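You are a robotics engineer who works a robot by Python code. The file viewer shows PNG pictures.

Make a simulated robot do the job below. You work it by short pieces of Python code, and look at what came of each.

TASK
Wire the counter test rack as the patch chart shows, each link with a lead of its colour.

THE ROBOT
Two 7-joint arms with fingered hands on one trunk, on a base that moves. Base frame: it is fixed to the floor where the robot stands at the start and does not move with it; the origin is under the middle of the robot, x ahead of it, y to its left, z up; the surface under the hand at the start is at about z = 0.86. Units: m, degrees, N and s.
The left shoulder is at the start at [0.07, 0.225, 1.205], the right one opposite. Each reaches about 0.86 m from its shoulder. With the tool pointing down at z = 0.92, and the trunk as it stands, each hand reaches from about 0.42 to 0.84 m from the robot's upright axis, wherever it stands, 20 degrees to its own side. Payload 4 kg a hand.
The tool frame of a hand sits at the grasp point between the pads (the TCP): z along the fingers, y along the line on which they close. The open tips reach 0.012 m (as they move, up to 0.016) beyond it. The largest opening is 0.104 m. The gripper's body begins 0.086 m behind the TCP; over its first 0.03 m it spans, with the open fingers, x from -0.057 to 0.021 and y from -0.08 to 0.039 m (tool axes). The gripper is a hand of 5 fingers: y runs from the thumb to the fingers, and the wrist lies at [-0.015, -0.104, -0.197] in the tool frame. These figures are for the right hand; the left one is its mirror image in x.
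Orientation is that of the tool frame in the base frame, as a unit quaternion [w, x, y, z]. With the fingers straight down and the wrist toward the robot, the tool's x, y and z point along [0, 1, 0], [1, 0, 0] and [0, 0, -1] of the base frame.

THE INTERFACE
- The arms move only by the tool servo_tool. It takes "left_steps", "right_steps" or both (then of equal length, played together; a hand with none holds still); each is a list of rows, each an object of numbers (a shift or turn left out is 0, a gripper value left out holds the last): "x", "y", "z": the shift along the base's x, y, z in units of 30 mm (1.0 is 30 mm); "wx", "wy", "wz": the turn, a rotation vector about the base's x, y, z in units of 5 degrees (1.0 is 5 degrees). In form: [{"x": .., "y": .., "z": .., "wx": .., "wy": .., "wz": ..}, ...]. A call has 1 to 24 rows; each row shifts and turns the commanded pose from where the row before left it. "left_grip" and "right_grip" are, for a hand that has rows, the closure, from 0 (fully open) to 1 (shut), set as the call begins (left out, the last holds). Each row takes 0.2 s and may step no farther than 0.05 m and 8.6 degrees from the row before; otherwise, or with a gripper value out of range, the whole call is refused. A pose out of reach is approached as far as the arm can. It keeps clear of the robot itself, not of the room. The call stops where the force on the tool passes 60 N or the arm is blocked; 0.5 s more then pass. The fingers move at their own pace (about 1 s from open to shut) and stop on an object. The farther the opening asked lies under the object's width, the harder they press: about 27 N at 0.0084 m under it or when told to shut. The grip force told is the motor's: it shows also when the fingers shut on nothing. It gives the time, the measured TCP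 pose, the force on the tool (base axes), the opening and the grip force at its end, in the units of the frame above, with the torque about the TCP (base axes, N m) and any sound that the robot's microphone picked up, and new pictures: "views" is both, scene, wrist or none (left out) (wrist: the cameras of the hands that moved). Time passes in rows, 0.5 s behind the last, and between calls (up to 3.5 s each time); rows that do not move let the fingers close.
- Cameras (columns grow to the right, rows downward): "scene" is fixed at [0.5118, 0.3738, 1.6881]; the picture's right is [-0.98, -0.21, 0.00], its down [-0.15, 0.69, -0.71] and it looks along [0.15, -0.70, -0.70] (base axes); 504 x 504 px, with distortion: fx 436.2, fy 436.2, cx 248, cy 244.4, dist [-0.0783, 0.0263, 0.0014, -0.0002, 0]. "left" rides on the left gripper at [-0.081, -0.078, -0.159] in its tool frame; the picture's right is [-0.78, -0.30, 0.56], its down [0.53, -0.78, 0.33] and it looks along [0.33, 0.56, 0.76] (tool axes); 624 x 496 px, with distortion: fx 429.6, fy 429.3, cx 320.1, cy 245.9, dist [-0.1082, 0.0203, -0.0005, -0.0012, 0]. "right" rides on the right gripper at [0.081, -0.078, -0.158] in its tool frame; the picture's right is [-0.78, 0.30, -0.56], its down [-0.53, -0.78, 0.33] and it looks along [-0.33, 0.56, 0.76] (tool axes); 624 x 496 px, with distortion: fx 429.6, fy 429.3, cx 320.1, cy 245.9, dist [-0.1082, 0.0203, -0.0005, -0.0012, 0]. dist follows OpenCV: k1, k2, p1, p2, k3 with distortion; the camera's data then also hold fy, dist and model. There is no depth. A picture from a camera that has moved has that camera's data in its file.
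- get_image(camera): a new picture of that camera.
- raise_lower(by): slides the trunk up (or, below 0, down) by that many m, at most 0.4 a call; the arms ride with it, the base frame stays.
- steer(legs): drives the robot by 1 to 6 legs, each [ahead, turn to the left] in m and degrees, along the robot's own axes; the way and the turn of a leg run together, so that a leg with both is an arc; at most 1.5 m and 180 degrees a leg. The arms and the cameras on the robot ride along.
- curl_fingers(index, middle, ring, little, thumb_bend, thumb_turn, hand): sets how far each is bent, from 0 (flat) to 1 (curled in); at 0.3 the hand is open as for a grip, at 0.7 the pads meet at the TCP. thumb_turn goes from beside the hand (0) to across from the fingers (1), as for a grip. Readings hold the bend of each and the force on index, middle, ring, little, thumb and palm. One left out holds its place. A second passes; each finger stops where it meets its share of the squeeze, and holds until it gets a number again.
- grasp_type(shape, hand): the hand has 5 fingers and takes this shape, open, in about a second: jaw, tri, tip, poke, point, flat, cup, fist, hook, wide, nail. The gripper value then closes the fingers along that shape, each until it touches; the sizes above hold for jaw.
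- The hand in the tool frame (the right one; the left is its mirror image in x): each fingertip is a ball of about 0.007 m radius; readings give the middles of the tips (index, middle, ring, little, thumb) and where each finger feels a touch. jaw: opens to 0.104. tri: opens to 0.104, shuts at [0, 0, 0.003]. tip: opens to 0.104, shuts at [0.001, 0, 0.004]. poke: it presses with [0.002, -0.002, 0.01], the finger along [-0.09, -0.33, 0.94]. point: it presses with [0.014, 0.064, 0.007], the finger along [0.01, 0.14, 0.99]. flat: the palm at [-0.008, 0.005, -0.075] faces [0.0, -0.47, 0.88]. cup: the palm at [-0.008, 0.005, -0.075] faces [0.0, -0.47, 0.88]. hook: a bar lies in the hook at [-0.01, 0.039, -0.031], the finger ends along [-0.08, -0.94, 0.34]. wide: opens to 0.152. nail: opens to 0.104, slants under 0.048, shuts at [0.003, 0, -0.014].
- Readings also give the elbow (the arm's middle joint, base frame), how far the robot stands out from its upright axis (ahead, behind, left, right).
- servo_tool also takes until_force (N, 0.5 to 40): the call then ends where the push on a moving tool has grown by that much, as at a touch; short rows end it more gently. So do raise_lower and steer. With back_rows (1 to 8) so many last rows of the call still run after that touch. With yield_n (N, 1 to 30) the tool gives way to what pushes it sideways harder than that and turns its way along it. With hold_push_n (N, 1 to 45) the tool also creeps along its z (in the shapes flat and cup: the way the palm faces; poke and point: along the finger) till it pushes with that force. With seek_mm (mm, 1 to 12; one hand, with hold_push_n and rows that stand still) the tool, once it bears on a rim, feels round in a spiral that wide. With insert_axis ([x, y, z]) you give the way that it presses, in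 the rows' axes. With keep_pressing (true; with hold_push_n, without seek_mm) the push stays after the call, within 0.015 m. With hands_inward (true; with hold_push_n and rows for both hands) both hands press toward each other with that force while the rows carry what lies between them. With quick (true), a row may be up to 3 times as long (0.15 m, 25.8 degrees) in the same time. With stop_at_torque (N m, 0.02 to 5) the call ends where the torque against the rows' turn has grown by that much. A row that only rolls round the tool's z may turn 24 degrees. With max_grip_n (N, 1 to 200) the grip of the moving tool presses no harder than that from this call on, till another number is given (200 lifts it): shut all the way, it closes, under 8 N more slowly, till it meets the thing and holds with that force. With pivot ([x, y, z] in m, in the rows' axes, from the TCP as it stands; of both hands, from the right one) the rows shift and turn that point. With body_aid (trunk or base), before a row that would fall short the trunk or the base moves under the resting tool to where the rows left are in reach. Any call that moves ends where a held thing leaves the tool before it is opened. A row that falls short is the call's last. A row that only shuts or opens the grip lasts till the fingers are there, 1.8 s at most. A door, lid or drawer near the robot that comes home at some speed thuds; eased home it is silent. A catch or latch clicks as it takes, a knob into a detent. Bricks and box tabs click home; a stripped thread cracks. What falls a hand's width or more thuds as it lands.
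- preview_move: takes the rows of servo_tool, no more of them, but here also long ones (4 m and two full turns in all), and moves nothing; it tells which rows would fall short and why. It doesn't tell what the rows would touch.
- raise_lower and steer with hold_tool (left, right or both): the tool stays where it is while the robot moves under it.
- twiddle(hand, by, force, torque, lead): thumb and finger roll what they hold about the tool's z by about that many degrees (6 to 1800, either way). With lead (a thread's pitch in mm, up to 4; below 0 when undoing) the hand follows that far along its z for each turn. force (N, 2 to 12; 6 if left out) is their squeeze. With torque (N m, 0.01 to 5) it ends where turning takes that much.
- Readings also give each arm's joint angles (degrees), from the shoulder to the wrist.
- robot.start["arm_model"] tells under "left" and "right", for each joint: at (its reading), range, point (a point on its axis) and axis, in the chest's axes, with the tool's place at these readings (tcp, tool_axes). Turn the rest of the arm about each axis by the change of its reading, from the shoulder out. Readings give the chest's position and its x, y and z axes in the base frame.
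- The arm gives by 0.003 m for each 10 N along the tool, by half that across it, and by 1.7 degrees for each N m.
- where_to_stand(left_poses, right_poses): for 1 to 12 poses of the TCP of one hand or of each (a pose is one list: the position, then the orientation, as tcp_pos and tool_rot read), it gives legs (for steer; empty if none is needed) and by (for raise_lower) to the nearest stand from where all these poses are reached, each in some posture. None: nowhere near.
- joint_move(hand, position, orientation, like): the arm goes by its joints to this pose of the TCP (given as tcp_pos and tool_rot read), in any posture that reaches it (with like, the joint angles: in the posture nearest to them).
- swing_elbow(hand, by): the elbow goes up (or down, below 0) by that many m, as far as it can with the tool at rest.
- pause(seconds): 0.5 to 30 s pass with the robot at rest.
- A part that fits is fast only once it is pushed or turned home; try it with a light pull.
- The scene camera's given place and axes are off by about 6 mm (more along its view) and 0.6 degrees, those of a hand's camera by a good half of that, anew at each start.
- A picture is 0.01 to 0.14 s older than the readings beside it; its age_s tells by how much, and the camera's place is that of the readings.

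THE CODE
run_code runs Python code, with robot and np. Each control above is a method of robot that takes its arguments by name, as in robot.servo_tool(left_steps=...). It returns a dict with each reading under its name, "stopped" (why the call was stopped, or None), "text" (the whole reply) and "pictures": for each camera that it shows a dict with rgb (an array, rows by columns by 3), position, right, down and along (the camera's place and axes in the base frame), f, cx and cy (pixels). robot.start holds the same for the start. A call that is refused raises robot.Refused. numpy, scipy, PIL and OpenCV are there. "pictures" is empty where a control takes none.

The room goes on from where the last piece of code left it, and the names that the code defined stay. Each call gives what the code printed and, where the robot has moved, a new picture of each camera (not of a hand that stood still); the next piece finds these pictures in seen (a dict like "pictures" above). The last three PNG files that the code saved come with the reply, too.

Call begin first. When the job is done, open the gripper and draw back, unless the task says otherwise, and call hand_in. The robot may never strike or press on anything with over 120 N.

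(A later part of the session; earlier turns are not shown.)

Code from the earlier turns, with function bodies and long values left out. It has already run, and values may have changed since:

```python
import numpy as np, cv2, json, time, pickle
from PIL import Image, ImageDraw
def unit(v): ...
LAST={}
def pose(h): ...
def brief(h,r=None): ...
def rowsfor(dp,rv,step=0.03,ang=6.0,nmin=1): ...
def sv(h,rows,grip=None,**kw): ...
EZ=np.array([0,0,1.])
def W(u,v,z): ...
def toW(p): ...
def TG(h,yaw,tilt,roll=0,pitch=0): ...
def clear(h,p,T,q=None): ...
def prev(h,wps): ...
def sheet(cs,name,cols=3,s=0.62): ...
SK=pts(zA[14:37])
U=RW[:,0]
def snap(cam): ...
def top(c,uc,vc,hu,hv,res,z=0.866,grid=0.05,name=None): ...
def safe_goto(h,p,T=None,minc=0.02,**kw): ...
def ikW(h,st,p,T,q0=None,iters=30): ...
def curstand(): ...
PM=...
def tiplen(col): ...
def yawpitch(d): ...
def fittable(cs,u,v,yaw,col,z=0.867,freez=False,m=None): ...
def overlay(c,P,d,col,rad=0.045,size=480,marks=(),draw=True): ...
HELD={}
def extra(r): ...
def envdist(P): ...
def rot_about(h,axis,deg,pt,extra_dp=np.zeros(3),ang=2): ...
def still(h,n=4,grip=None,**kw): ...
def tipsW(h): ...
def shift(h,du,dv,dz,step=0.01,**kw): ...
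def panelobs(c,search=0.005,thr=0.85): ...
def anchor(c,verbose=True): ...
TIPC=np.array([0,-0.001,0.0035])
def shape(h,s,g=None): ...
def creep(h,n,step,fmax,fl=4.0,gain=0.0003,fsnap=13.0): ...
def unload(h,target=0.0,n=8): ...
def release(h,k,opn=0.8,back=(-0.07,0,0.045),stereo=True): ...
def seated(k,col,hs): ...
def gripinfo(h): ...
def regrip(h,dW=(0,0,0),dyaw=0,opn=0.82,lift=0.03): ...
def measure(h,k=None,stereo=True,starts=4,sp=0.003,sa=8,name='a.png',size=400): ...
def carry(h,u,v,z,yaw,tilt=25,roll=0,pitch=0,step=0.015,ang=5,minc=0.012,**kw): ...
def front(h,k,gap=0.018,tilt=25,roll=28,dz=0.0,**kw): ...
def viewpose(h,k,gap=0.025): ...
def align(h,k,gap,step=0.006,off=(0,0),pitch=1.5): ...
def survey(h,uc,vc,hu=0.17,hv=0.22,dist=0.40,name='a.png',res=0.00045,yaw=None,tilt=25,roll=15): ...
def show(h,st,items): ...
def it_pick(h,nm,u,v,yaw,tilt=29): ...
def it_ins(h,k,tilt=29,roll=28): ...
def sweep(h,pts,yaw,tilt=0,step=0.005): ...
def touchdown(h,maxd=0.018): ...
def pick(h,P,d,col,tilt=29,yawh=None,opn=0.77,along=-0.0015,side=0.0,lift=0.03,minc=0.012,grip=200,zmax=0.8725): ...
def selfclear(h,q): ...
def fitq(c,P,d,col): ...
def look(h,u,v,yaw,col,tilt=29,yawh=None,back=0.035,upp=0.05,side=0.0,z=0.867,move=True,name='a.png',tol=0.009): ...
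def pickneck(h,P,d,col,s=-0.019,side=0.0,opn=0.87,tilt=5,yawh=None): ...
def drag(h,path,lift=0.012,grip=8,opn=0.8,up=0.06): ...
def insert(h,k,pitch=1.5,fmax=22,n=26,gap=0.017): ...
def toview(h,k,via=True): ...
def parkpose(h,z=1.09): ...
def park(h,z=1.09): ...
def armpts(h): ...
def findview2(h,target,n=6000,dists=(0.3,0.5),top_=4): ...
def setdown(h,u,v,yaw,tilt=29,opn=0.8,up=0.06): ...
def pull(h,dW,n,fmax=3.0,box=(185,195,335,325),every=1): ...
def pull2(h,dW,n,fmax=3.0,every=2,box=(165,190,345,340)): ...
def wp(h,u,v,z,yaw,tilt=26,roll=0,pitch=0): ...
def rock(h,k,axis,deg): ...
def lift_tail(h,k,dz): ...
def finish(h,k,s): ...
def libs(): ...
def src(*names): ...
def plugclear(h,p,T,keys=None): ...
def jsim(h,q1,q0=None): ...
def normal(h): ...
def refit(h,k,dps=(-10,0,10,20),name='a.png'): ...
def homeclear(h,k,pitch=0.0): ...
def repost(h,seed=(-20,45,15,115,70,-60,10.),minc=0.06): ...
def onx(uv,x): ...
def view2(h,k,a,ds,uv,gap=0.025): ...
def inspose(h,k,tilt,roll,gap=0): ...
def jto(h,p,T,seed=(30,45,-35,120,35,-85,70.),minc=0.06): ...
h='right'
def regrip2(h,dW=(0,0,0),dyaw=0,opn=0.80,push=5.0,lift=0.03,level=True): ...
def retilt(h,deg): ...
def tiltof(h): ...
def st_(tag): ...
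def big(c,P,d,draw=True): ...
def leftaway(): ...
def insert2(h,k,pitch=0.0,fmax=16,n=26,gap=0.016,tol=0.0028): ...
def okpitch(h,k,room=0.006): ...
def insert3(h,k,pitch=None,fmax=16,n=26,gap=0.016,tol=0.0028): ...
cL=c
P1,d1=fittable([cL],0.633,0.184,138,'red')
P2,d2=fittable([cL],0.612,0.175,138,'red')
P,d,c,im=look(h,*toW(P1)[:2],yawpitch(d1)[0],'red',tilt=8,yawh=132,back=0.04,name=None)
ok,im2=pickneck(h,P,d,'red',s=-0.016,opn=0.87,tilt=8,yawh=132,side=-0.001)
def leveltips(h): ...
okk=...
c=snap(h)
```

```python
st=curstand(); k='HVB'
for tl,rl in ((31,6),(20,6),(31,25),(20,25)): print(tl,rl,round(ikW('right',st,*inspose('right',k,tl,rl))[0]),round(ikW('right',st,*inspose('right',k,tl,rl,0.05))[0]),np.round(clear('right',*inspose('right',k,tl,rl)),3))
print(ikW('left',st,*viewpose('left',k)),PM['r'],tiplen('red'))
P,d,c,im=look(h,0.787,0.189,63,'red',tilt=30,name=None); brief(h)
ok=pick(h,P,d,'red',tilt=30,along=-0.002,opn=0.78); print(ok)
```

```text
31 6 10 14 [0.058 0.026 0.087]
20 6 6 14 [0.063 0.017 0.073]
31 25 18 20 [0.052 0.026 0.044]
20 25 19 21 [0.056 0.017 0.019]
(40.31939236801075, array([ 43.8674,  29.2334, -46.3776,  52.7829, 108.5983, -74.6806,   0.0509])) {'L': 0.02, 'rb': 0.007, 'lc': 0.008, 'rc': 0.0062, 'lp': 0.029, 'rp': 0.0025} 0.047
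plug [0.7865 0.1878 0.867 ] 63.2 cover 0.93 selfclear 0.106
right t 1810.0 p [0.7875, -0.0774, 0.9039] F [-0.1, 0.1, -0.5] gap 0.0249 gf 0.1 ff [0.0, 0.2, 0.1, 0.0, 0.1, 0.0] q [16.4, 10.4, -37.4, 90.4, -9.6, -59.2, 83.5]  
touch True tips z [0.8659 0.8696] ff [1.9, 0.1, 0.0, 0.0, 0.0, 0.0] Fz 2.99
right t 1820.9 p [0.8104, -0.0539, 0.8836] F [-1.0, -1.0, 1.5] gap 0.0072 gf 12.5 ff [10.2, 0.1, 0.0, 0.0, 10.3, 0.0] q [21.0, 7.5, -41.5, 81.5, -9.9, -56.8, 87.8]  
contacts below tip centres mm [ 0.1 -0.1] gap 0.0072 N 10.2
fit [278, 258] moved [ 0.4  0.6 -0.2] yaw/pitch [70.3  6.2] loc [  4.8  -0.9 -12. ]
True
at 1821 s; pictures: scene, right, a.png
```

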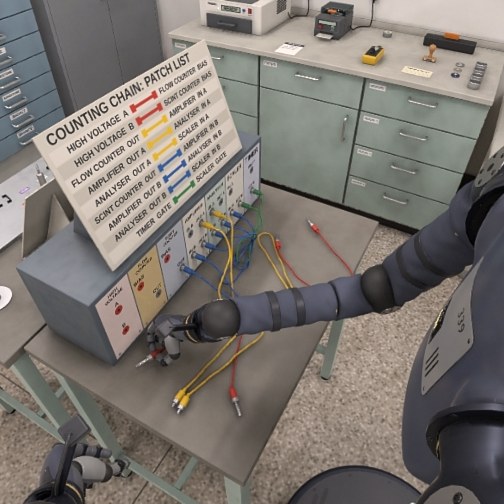

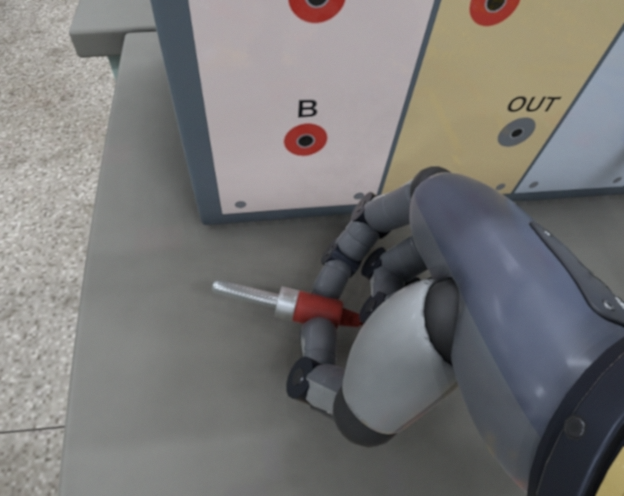

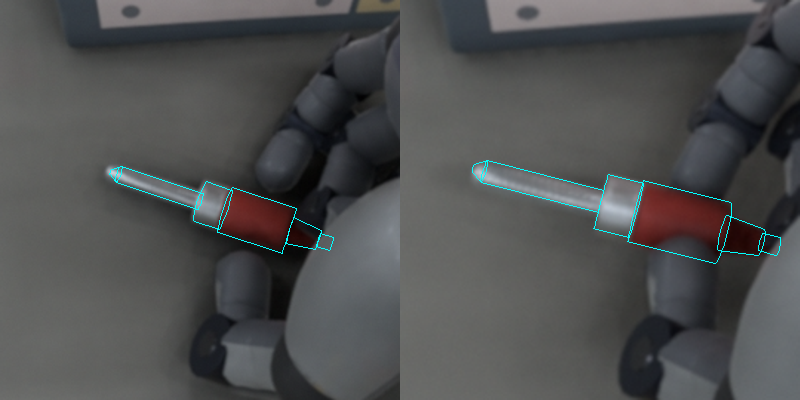

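```python
HELD[h]['d']=TG(h,0,30).T@U
carry(h,0.775,0.187,0.922,40,30,8); carry(h,0.772,0.186,0.925,0,30,16); brief(h)
front(h,k,tilt=30,roll=16,gap=0.02,step=0.008)
toview('left',k); ims=measure(h,k,name=None); ims=refit(h,k,dps=(-6,0,6)); print(homeclear(h,k,0))
```

```text
right t 1824.6 p [0.7945, -0.0519, 0.9138] F [0.3, -0.3, -0.3] gap 0.0071 gf 12.9 ff [10.2, 0.1, 0.0, 0.0, 10.1, 0.0] q [34.3, -2.0, -53.8, 72.3, -7.7, -98.9, 154.2]  
clear when home [0.0545 0.0301 0.0613] q [39.6, -2.0, -57.4, 66.0, -2.0, -95.7, 156.4] F [-0.5967  0.2323 -1.4   ] gap 0.0071
view [0.7325 0.336  0.9721] hands apart 0.085
right anch 6 med 0.02 shift [-0.2  0.  -0.5]
left anch 4 med 0.04 shift [-0.4 -0.3  0.3]
fit [569, 427] moved [ 0.6  0.1 -0.6] yaw/pitch [5.1 8. ] loc [  5.   -0.8 -11.1] TIP-socket [-20.8   3.8   4.4]
 try -6 572 [5.1 8. ] [-20.8   3.8   4.4]
 try 0 572 [5.1 8.1] [-20.8   3.8   4.4]
 try 6 572 [5.1 8.2] [-20.8   3.8   4.4]
best [5.1 8.2] loc [  5.   -0.7 -11. ] TIP-socket [-20.8   3.8   4.4]
(array([0.0613, 0.0194, 0.0457]), (0.1549, 'SOUT'))
at 1830 s; pictures: scene, right, left, a.png
```

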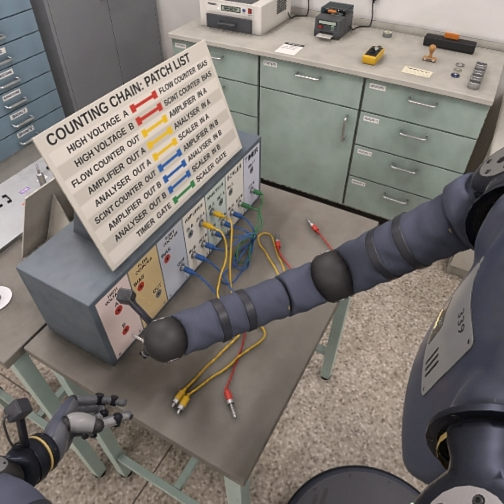

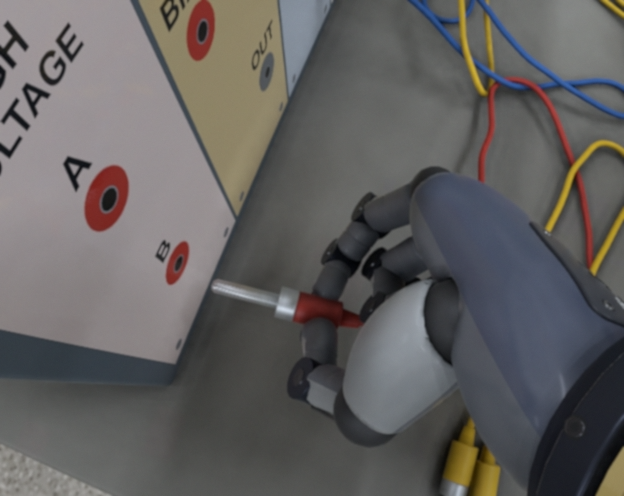

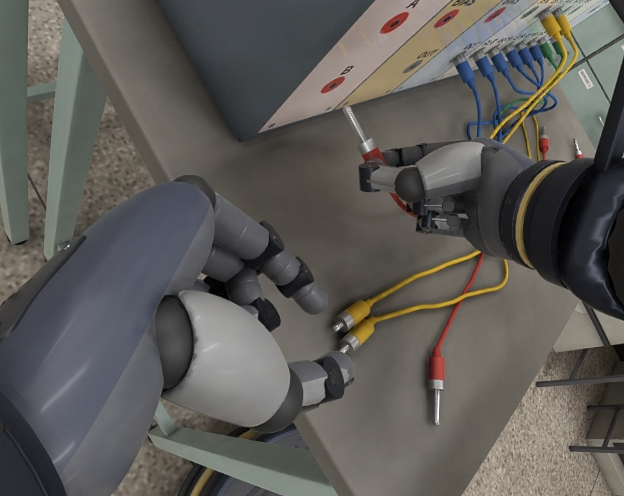

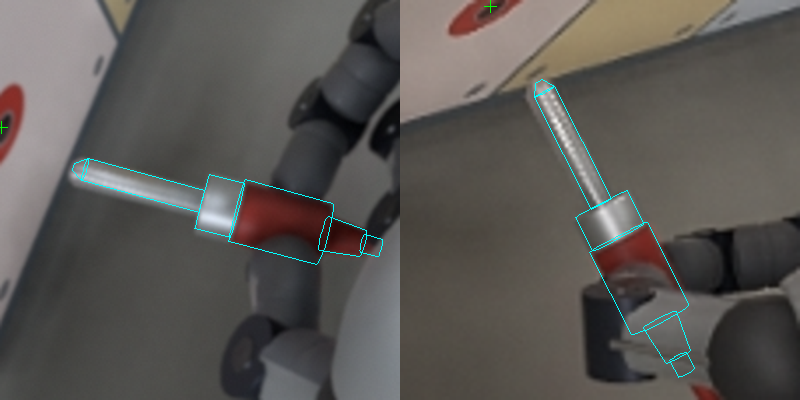

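```python
PM['r']['rp']=0.003
ims=refit(h,k,dps=(0,),name=None)
align(h,k,0.012,pitch=0.0); brief(h); ims=measure(h,k,starts=3)
p,T=pose(h); print(prev(h,[(p+U*0.05,T)])[:200])
```

```text
try 0 559 [5.8 7.9] [-20.8   4.3   3.6]
best [5.8 7.9] loc [  4.8  -0.5 -10.5] TIP-socket [-20.8   4.3   3.6]
clear when home [0.0618 0.0194 0.046 ]
right t 1830.9 p [0.8226, -0.0591, 0.9138] F [-0.4, -0.6, 0.1] gap 0.007 gf 12.4 ff [10.3, 0.0, 0.0, 0.0, 10.1, 0.0] q [48.1, -5.0, -61.2, 54.5, 12.0, -98.2, 159.6]  
right anch 6 med 0.06 shift [-0.8  1.2 -0.6]
left anch 4 med 0.04 shift [-0.3 -0.4  0.2]
fit [512, 512] moved [ 0.9 -0.4  1. ] yaw/pitch [-0.4  0.2] loc [  6.   -0.5 -11.1] TIP-socket [-12.4   1.1   0.4]
every row is in reach
right fingertips at the last pose, as now bent (base frame): [[0.865, -0.087, 0.925], [0.839, -0.072, 0.964], [0.823, -0.064, 0.965], [0.813, -0.056, 0.965], [0.871, -0.066, 0.93
at 1831 s; pictures: scene, right, a.png
```

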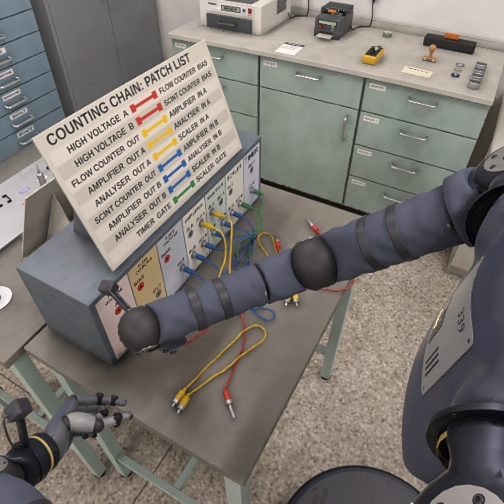

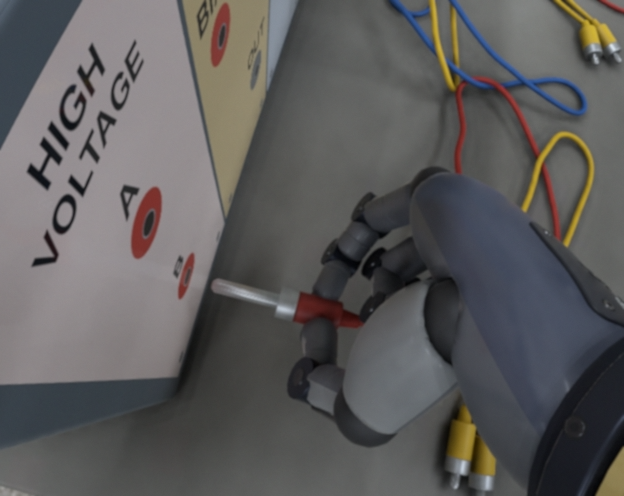

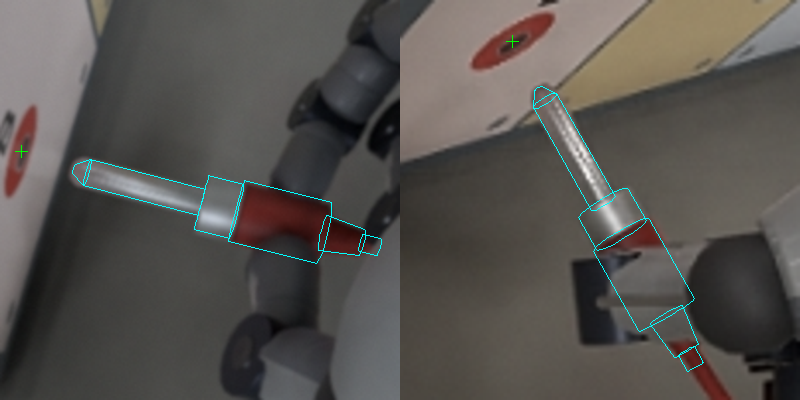

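```python
align(h,k,0.002,pitch=0.0); s=creep(h,14,0.001,12); print(s)
if toW(LAST[h+'_mean force'])[0]>-11 and np.hypot(*toW(LAST[h+'_mean force'])[1:])<3: s=creep(h,26,0.0012,16)
print(s); brief(h)
sheet([overlay(snap(x),SK[k]-U*0.03,U,'red',0.045,450,draw=False) for x in (h,'left')],'a.png',2,1)
```

```text
clear when home [0.0609 0.0201 0.0467]
1.0:[-0.1 -0.2 0.0|10] 2.0:[-0.5 -0.5 -0.4|10] 3.0:[-0.5 -0.1 -0.2|10] 4.0:[-0.0 -0.2 -0.7|10] 5.0:[0.2 0.1 -0.1|12] 6.0:[-0.7 1.9 0.2|24] 7.0:[-0.7 1.8 0.0|24] 8.0:[-0.5 1.4 0.4|24] 9.0:[-0.8 1.3 0.1|24] 10.0:[-0.5 0.7 0.4|24] 11.0:[-0.3 0.3 -0.4|16] 12.0:[-0.4 -0.3 -0.0|13] 13.0:[-1.5 -0.8 -0.3|16] 14.0:[-0.9 -0.8 -0.5|17] travel [13.5  0.8 -0.8]
False
1.2:[-1.9 0.2 -0.2|20] 2.4:[-3.0 0.7 0.0|26] 3.6:[-4.6 0.0 -0.6|26] 4.8:[-3.3 0.5 0.1|26] 6.0:[-4.0 -0.3 -0.4|26] 7.2:[-3.8 0.2 0.5|26] 8.4:[-4.4 -0.1 -0.4|26] 9.6:[-4.2 -0.2 -0.8|26] 10.8:[-7.8 -0.6 -0.5|27] 12.0:[-8.1 -0.4 -0.6|27] 13.2:[-9.2 -0.7 -0.9|27] 14.4:[-9.7 -0.9 -0.6|28] 15.6:[-12.1 -0.6 -0.3|27] 16.8:[-13.6 -1.8 -0.3|28] 18.0:[-10.2 -0.5 -0.2|28] 19.2:[-10.1 -0.3 -0.8|28] 20.4:[-10.9 -0.3 -0.9|27] 21.6:[-11.6 -0.1 -0.6|28] 22.8:[-11.3 0.1 -0.6|27] 24.0:[-10.8 0.2 -0.7|27]heard: snap 25.2:[-11.3 0.7 -0.4|27] 26.4:[-12.7 0.2 -0.3|27] 27.6:[-15.0 -1.1 -0.3|28] travel [20.8  1.1 -0.1]
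True
right t 1868.0 p [0.8661, -0.0733, 0.9131] F [-14.4, 3.4, -0.3] gap 0.0067 gf 26.8 ff [28.2, 0.0, 0.1, 0.0, 24.8, 0.1] q [60.3, -9.6, -77.6, 33.9, 31.7, -84.9, 159.6]
at 1868 s; pictures: scene, right, a.png
```

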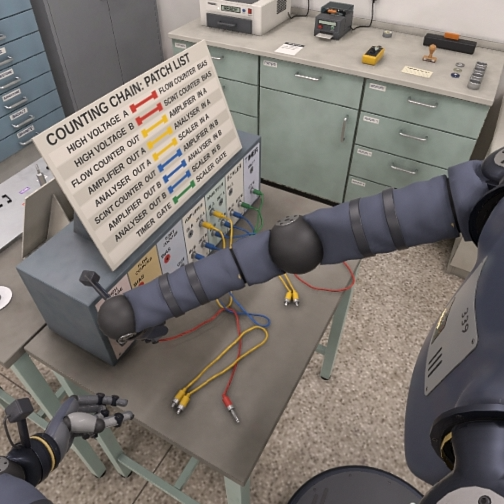

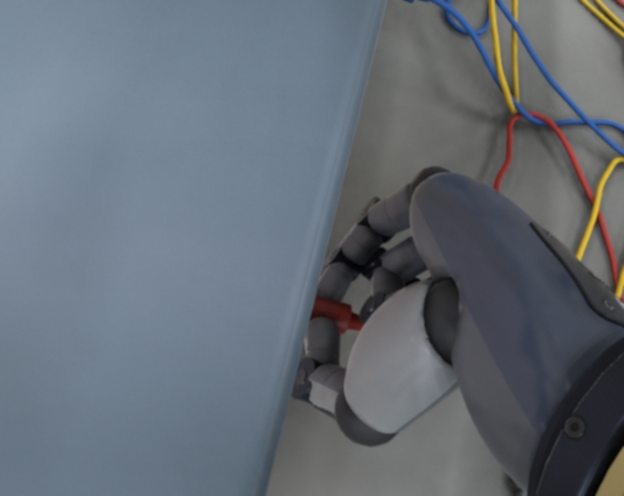

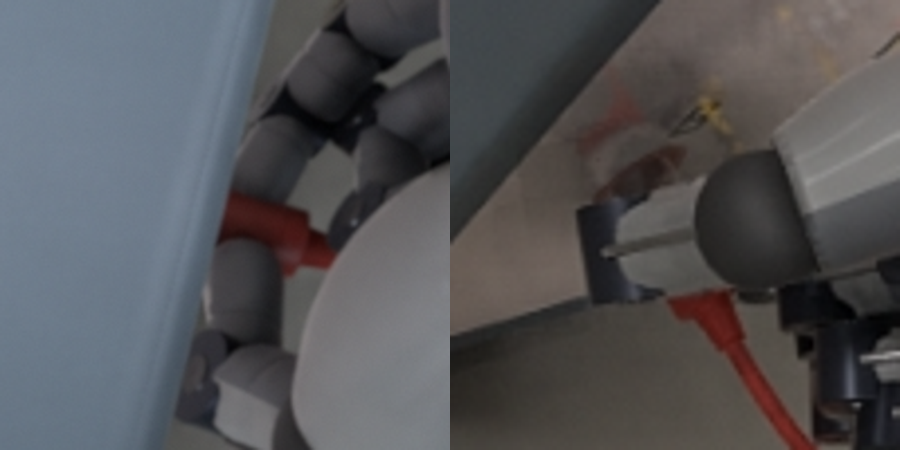

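```python
release(h,k,opn=0.8)
```

```text
force now [-0.7  0.3  0.6]
force now [2.6 0.3 1. ]
force now [ 0.5 -0.2  0.4]
right anch 8 med 0.06 shift [ 0.1 -0.7  0.4]
left anch 3 med 0.06 shift [-0.5 -0.6  0.1]
HVB body centre - socket [-17.7   0.4  -0.4] [-2.4  2.2] [314, 314, 314]
at 1884 s; pictures: scene, right, a.png
```

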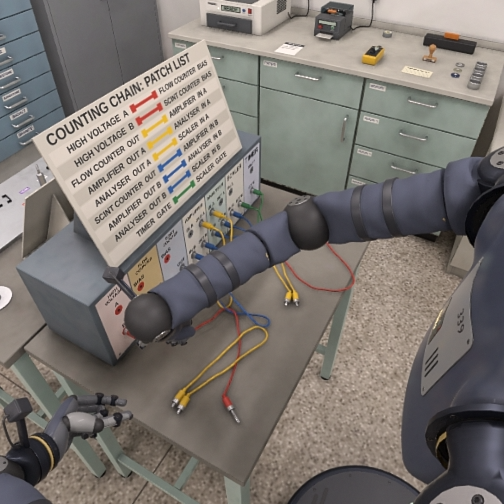

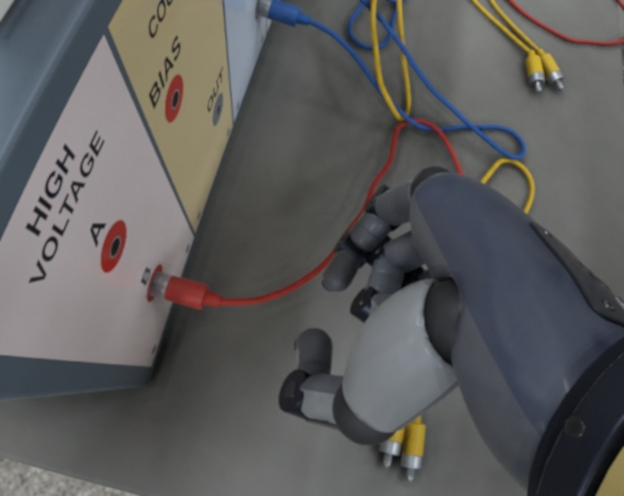

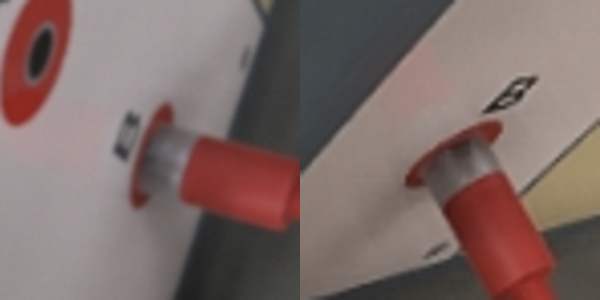

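```python
safe_goto(h,W(0.70,0.08,0.98),TG(h,35,25,10)); safe_goto(h,W(0.69,0.0,0.99),TG(h,60,25,10)); brief(h)
p,T=pose('left'); safe_goto('left',p+W(-0.04,0.02,0.04),T)
c=survey('left',0.69,0.13,hu=0.14,hv=0.19,dist=0.34,res=0.00035); brief('left'); cL=c
```

```text
right t 1887.3 p [0.6599, -0.2067, 0.9898] F [0.4, 0.3, -0.1] gap 0.0215 gf 0.0 ff [0.0, 0.0, 0.0, 0.0, 0.1, 0.0] q [62.8, 61.0, -94.4, 121.7, 27.1, -61.4, 123.4]  
cam [0.6205 0.2239 1.1873]
left t 1890.6 p [0.6915, 0.0288, 0.9927] F [0.3, -0.5, 0.1] gap 0.0179 gf 0.1 ff [0.0, 0.0, 0.1, 0.1, 0.1, 0.0] q [37.2, 34.4, -58.4, 113.4, 40.0, -71.8, 71.3]
at 1891 s; pictures: scene, right, left, a.png
```

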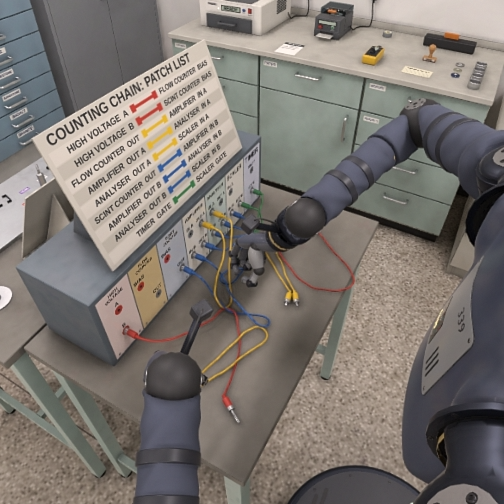

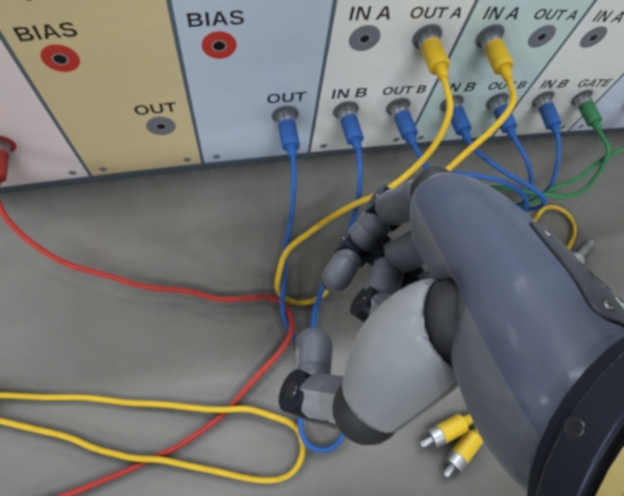

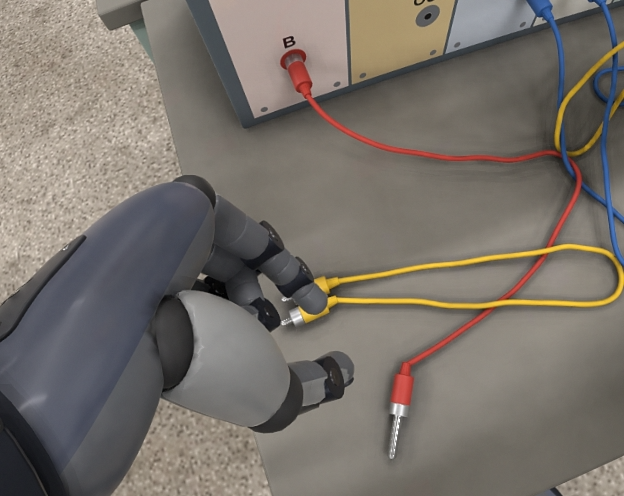

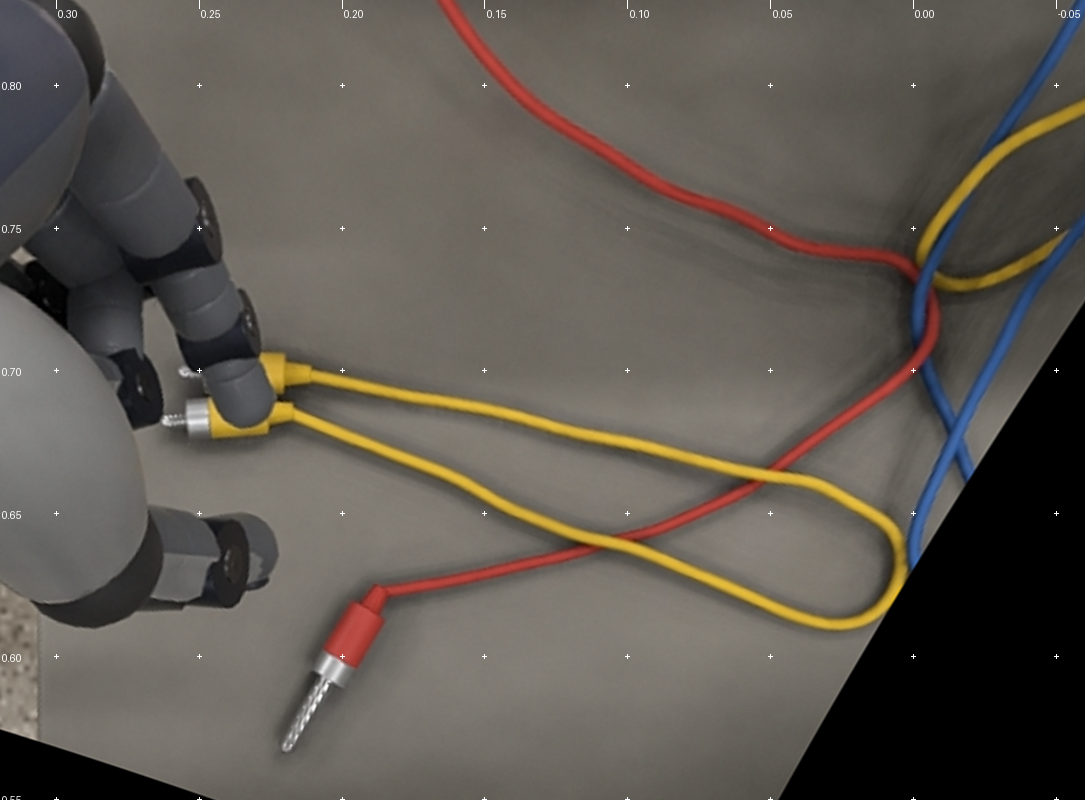

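```python
safe_goto('left',W(0.70,0.42,1.04),TG('left',-90,35,15))
shape(h,'tip'); sv(h,[{}]*3,0.97,max_grip_n=200); print(LAST[h+'_finger_gap'],LAST[h+'_fingertips'][0],LAST[h+'_fingertips'][4])
T=TG(h,72,5,-1); pg=W(0.6615,0.117,0.867)-T@TIPC
safe_goto(h,pg+EZ*0.06,T); safe_goto(h,pg+EZ*0.012,T,step=0.012); sv(h,[{}])
ok=touchdown(h); print(ok,tipsW(h),LAST[h+'_finger forces']); leveltips(h); brief(h)
c=snap('left'); Image.fromarray(overlay(c,W(0.665,0.14,0.867),U,'yellow',0.09,600,draw=False)).save('a.png')
```

```text
0.003 [0.0014, 0.0089, 0.0041] [-0.0005, -0.0099, 0.0033]
True [[0.6705 0.1156 0.8683]
 [0.652  0.1199 0.8691]] [0.2, 0.0, 0.1, 0.1, 0.3, 0.0]
level by 2.4 [0.8682 0.8687] [-0.5 -0.6  4.1] [0.0, 0.1, 0.0, 0.1, 3.6, 0.0]
right t 1905.0 p [0.6644, -0.0857, 0.8717] F [0.3, -1.2, 3.5] gap 0.0026 gf 0.1 ff [0.0, 0.1, 0.0, 0.1, 3.6, 0.0] q [56.7, 27.2, -107.4, 103.7, 11.5, -82.4, 121.6]
at 1905 s; pictures: scene, right, left, a.png
```

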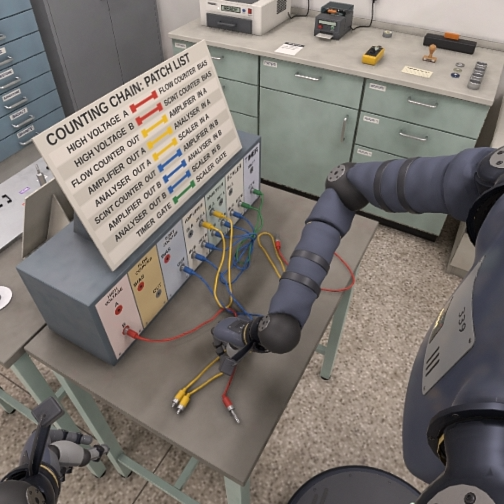

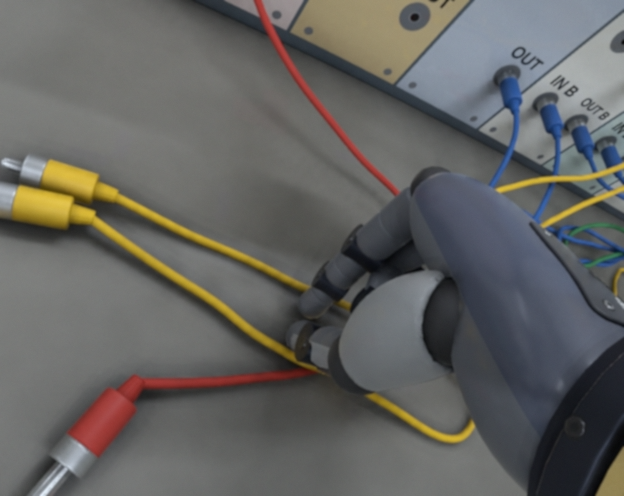

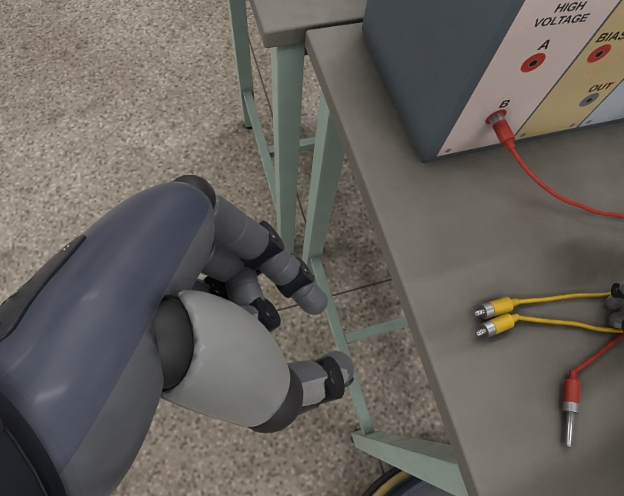

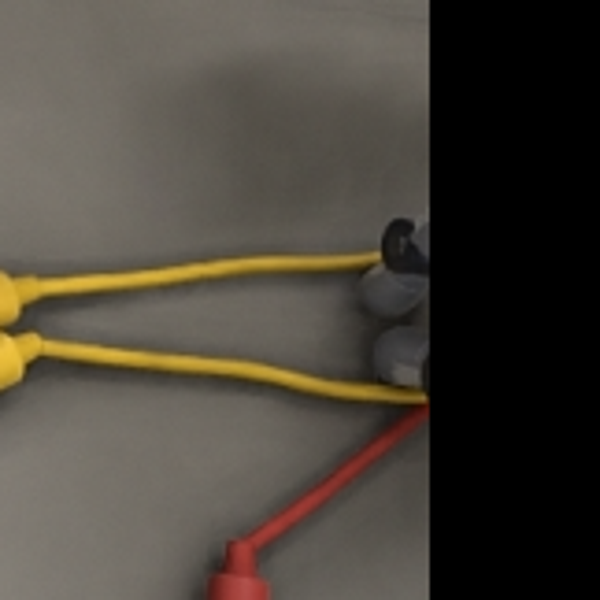

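```python
shift(h,0,0,0.0013); print(np.round(still(h,3),1))
shift(h,0.016,0.048,0,0.005); print(np.round(still(h,3),1),np.round(tipsW(h),4))
ims=[snap(h)['rgb']]
for g in (0.83,0.69,0.55):
    r=sv(h,rowsfor(W(0.007,-0.001,0),np.zeros(3),0.004),g); F=still(h,3); tw=tipsW(h); print(g,LAST[h+'_finger_gap'],np.round(F,1),np.round(tw,4).tolist())
    if F[2]>2.5: shift(h,0,0,0.0008)
    elif tw[:,2].mean()>0.8705: shift(h,0,0,0.8695-tw[:,2].mean())
    ims.append(snap(h)['rgb'])
sheet(ims,'a.png',2,0.7)
```

```text
[ 0.3 -0.1  0.8]
[-0.1 -0.5  1.1] [[0.6873 0.1627 0.8688]
 [0.6684 0.1673 0.8686]]
0.83 0.0165 [ 0.1 -0.   0.5] [[0.7002, 0.1588, 0.8702], [0.6698, 0.1686, 0.869]]
0.69 0.0317 [-0.1 -0.   0.3] [[0.7136, 0.1554, 0.871], [0.6686, 0.1691, 0.8698]]
0.55 0.0474 [ 0.5 -0.   1. ] [[0.727, 0.152, 0.8715], [0.6687, 0.1706, 0.8688]]
at 1915 s; pictures: scene, right, a.png
```

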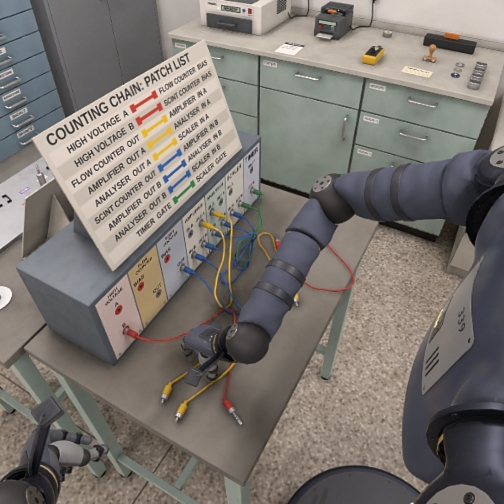

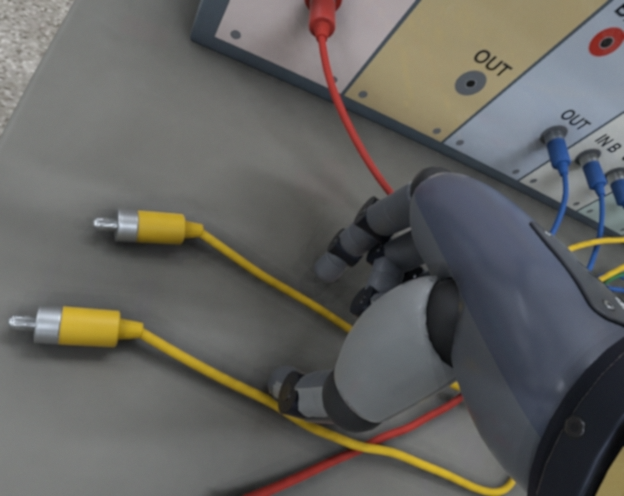

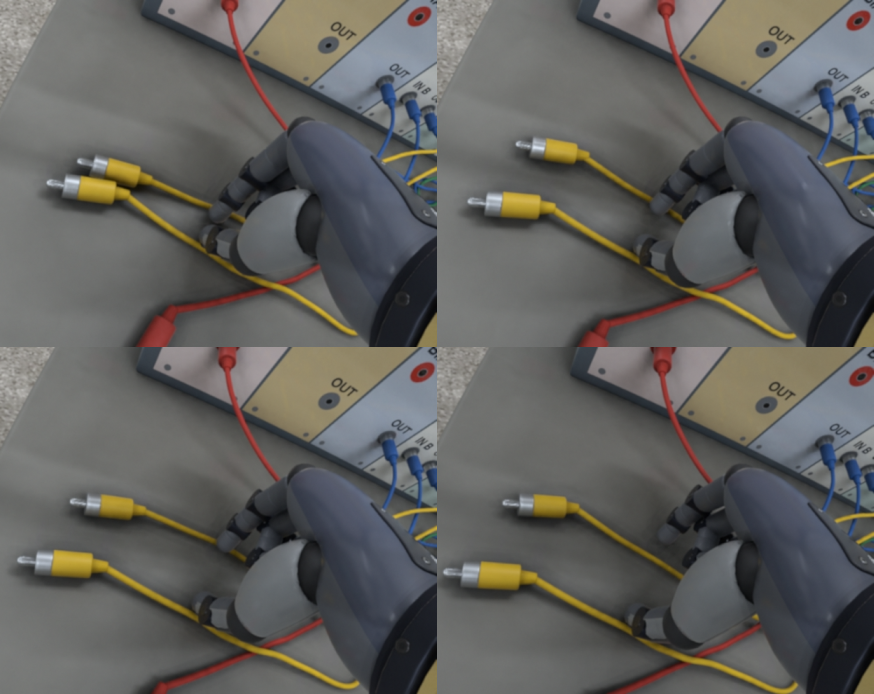

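```python
shift(h,0,0,0.04); safe_goto(h,W(0.67,0.16,0.95),TG(h,88,22,3)); shape(h,'nail',0.78)
c=snap(h); top(c,0.69,0.19,0.11,0.13,0.0003,name='a.png'); brief(h)
```

```text
right t 1920.7 p [0.6883, -0.0469, 0.9498] F [-0.1, 0.7, 0.0] gap 0.0226 gf 0.1 ff [0.0, 0.0, 0.1, 0.0, 0.1, 0.0] q [61.6, 37.6, -100.3, 113.1, 17.8, -59.3, 111.2]
at 1921 s; pictures: scene, right, a.png
```

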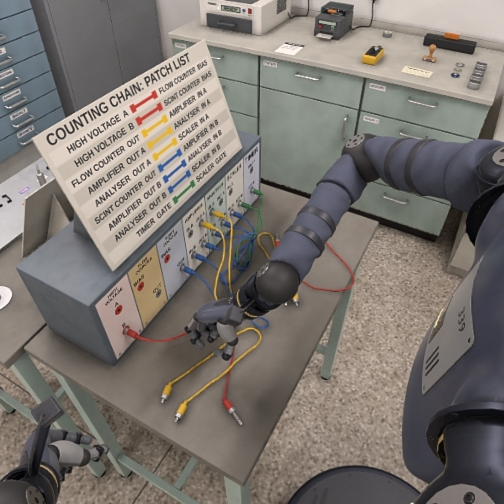

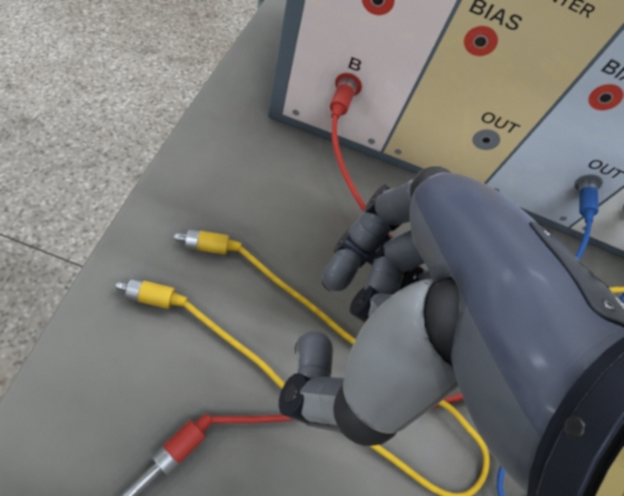

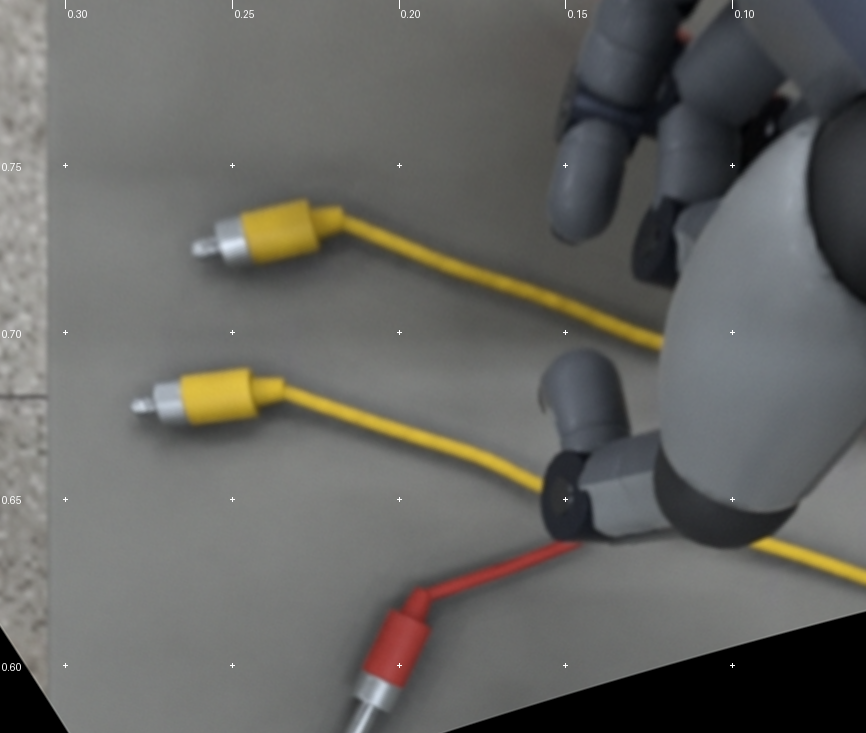

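```python
P,d,c,im=look(h,0.681,0.254,98,'yellow',tilt=31,name=None); brief(h)
ok=pick(h,P,d,'yellow',tilt=31,along=-0.003,opn=0.79); print(ok)
```

```text
plug [0.6791 0.2528 0.867 ] 95.7 cover 0.93 selfclear 0.106
right t 1922.1 p [0.7208, 0.01, 0.9023] F [0.4, 0.1, 0.0] gap 0.0229 gf 0.1 ff [0.0, 0.0, 0.0, 0.0, 0.0, 0.0] q [55.2, 30.4, -99.7, 97.4, 8.9, -38.1, 111.4]  
touch True tips z [0.8677 0.8704] ff [2.2, 0.0, 0.0, 0.0, 0.0, 0.1] Fz 2.0
right t 1932.0 p [0.7256, 0.0409, 0.8836] F [-0.2, 0.1, -0.2] gap 0.0087 gf 12.2 ff [10.0, 0.0, 0.0, 0.0, 9.7, 0.0] q [51.8, 24.4, -97.9, 92.5, 7.6, -41.3, 112.4]  
contacts below tip centres mm [0.8 2.1] gap 0.0087 N 10.0
fit [182, 179] moved [-0.2 -0.5 -0.1] yaw/pitch [97.7 -0. ] loc [  4.6  -1.2 -12.1]
True
at 1932 s; pictures: scene, right, a.png
```

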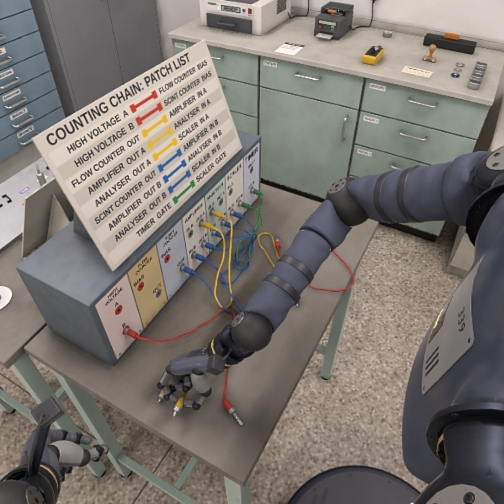

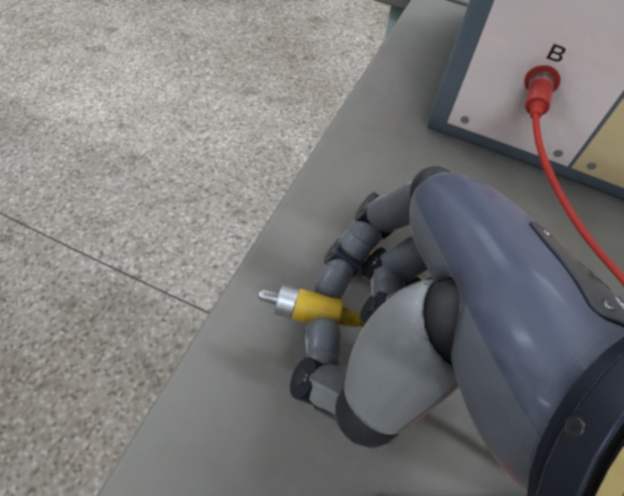

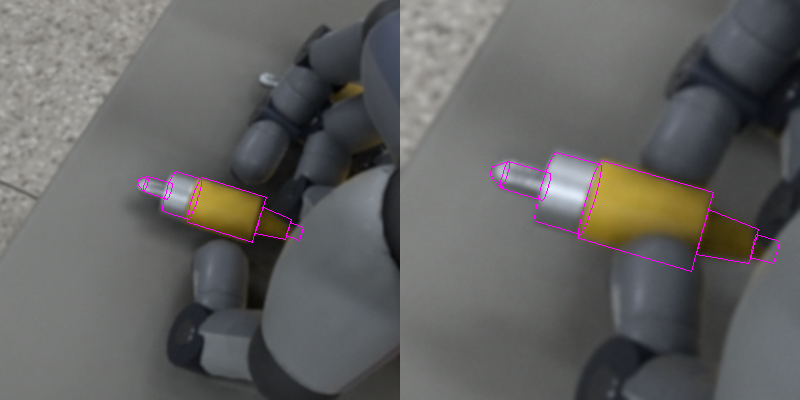

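```python
k='FOUT'; HELD[h]['d']=TG(h,0,31).T@U
carry(h,0.695,0.22,0.935,85,31); carry(h,0.74,0.13,0.945,45,31,8); carry(h,0.78,0.075,0.93,0,31,16); brief(h)
front(h,k,tilt=31,roll=16,gap=0.02,step=0.008)
pv,Tv=viewpose('left',k); print(plugclear('left',pv,Tv))
toview('left',k); ims=measure(h,k,name=None); ims=refit(h,k); print(homeclear(h,k,0))
```

```text
right t 1938.0 p [0.7721, -0.1615, 0.9174] F [0.0, 0.0, 0.0] gap 0.0087 gf 12.3 ff [9.5, 0.0, 0.0, 0.0, 9.4, 0.1] q [38.0, 18.0, -61.0, 85.1, 6.9, -96.9, 158.3]  
clear when home [0.0563 0.0299 0.0407] q [40.3, 15.6, -59.8, 77.6, 7.0, -92.7, 156.5] F [-0.2323 -0.5967 -0.1   ] gap 0.0087
(0.0603, 'HVB')
view [0.7325 0.222  0.9721] hands apart 0.078
right anch 6 med 0.04 shift [-0.8  0.3  0.4]
left anch 6 med 0.05 shift [-0.1  0.5 -0.2]
fit [358, 356] moved [ 1.1 -0.6 -0.7] yaw/pitch [3.8 6.8] loc [  5.3  -0.5 -11.1] TIP-socket [-20.7   1.7   3. ]
 try -10 360 [3.9 6.7] [-20.8   1.8   3.1]
 try 0 378 [4.9 9. ] [-20.7   2.    3.8]
 try 10 386 [ 5.8 10.1] [-20.7   2.4   4.3]
 try 20 386 [ 5.8 10.2] [-20.6   2.4   4.3]
best [ 5.8 10.1] loc [  5.5  -0.1 -10.6] TIP-socket [-20.7   2.4   4.3]
(array([0.0621, 0.0181, 0.0054]), (0.0425, 'SOUT'))
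at 1943 s; pictures: scene, right, left, a.png
```

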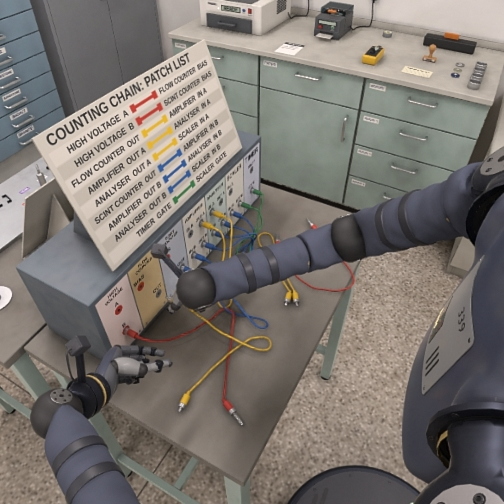

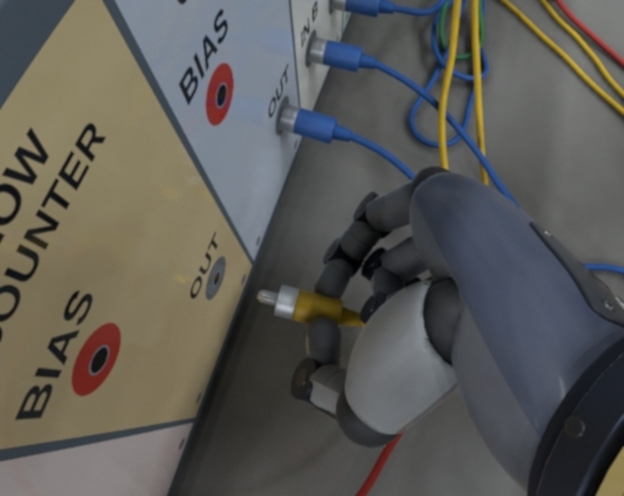

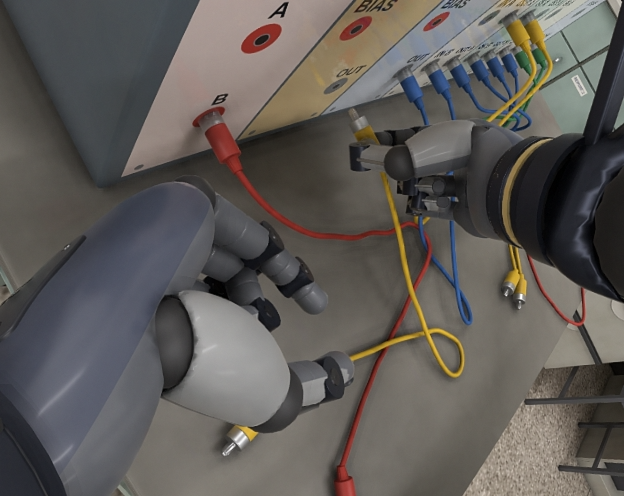

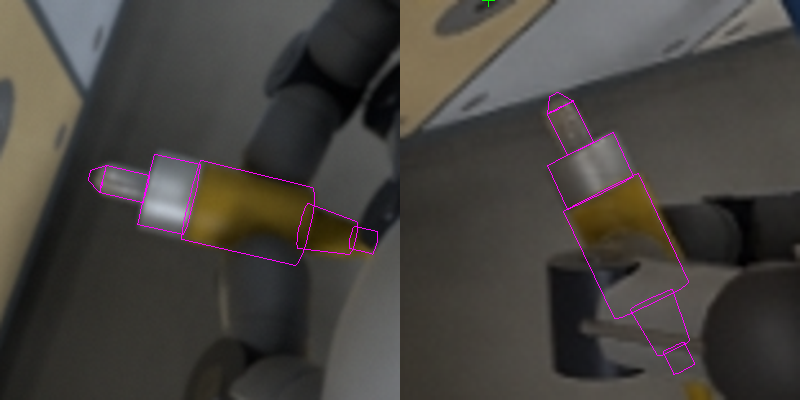

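```python
open('lib27.py','a').write('''
def finish(h,k,s):
    if not s and toW(LAST[h+'_force'])[0]<-12:
        s=lift_tail(h,k,0.001) or lift_tail(h,k,0.001) or lift_tail(h,k,0.001)
    if s:
        if toW(LAST[h+'_force'])[0]>-13.5: creep(h,7,0.001,20,fsnap=14)
        release(h,k)
    return s
''')
exec(open('lib27.py').read())
s=insert3(h,k); print(s)
s=finish(h,k,s); print(s)
```

```text
pitch 0.5
clear when home [0.0616 0.0186 0.0069]
right anch 5 med 0.07 shift [-0.8 -0.9  0.7]
left anch 3 med 0.10 shift [-1.9  0.4 -0.2]
fit [335, 334] moved [-1.2  1.1 -1.9] yaw/pitch [-1.1 -0.5] loc [ 3.5 -0.5 -9.2] TIP-socket [-16.1   0.1  -0.3]
clear when home [0.0636 0.0185 0.009 ]
1.0:[0.0 -0.1 -0.2|9] 2.0:[0.2 0.1 -0.6|9] 3.0:[-0.2 -0.3 -0.3|9] 4.0:[-1.6 -0.1 -0.5|10] 5.0:[-1.2 -0.1 -0.2|10] 6.0:[-2.3 1.6 -0.1|22] 7.0:[-3.4 1.1 0.5|22] 8.0:[-4.1 0.6 0.0|22] 9.0:[-5.3 0.8 0.3|22] 10.0:[-5.6 1.3 0.1|22] 11.0:[-7.1 0.9 0.0|22] 12.0:[-8.0 0.9 0.1|22] 13.0:[-8.7 -0.4 -0.2|23] 14.0:[-10.2 0.4 -0.4|23] 15.0:[-10.8 1.2 0.0|23] 16.0:[-12.9 1.7 0.1|23] 17.0:[-11.3 1.4 -0.4|23] 18.0:[-11.4 0.7 -0.4|23] 19.0:[-11.1 0.6 -0.8|23]heard: snap 20.0:[-13.7 0.3 -1.1|25] travel [13.1  0.2 -1.9]
True
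1.0:[-14.0 0.1 -0.7|26] travel [0.2 0.6 0.9]
force now [ 0.4 -0.2 -0.2]
force now [ 2.4 -0.4  0.1]
force now [-0.1 -0.4  0.2]
right anch 6 med 0.04 shift [ 0.5 -0.5  1.7]
left anch 3 med 0.08 shift [-1.8  0.3 -0.4]
FOUT body centre - socket [-18.7   0.5  -0.7] [-5.  -0.8] [306, 296, 296]
True
at 1985 s; pictures: scene, right, b.png, a.png
```

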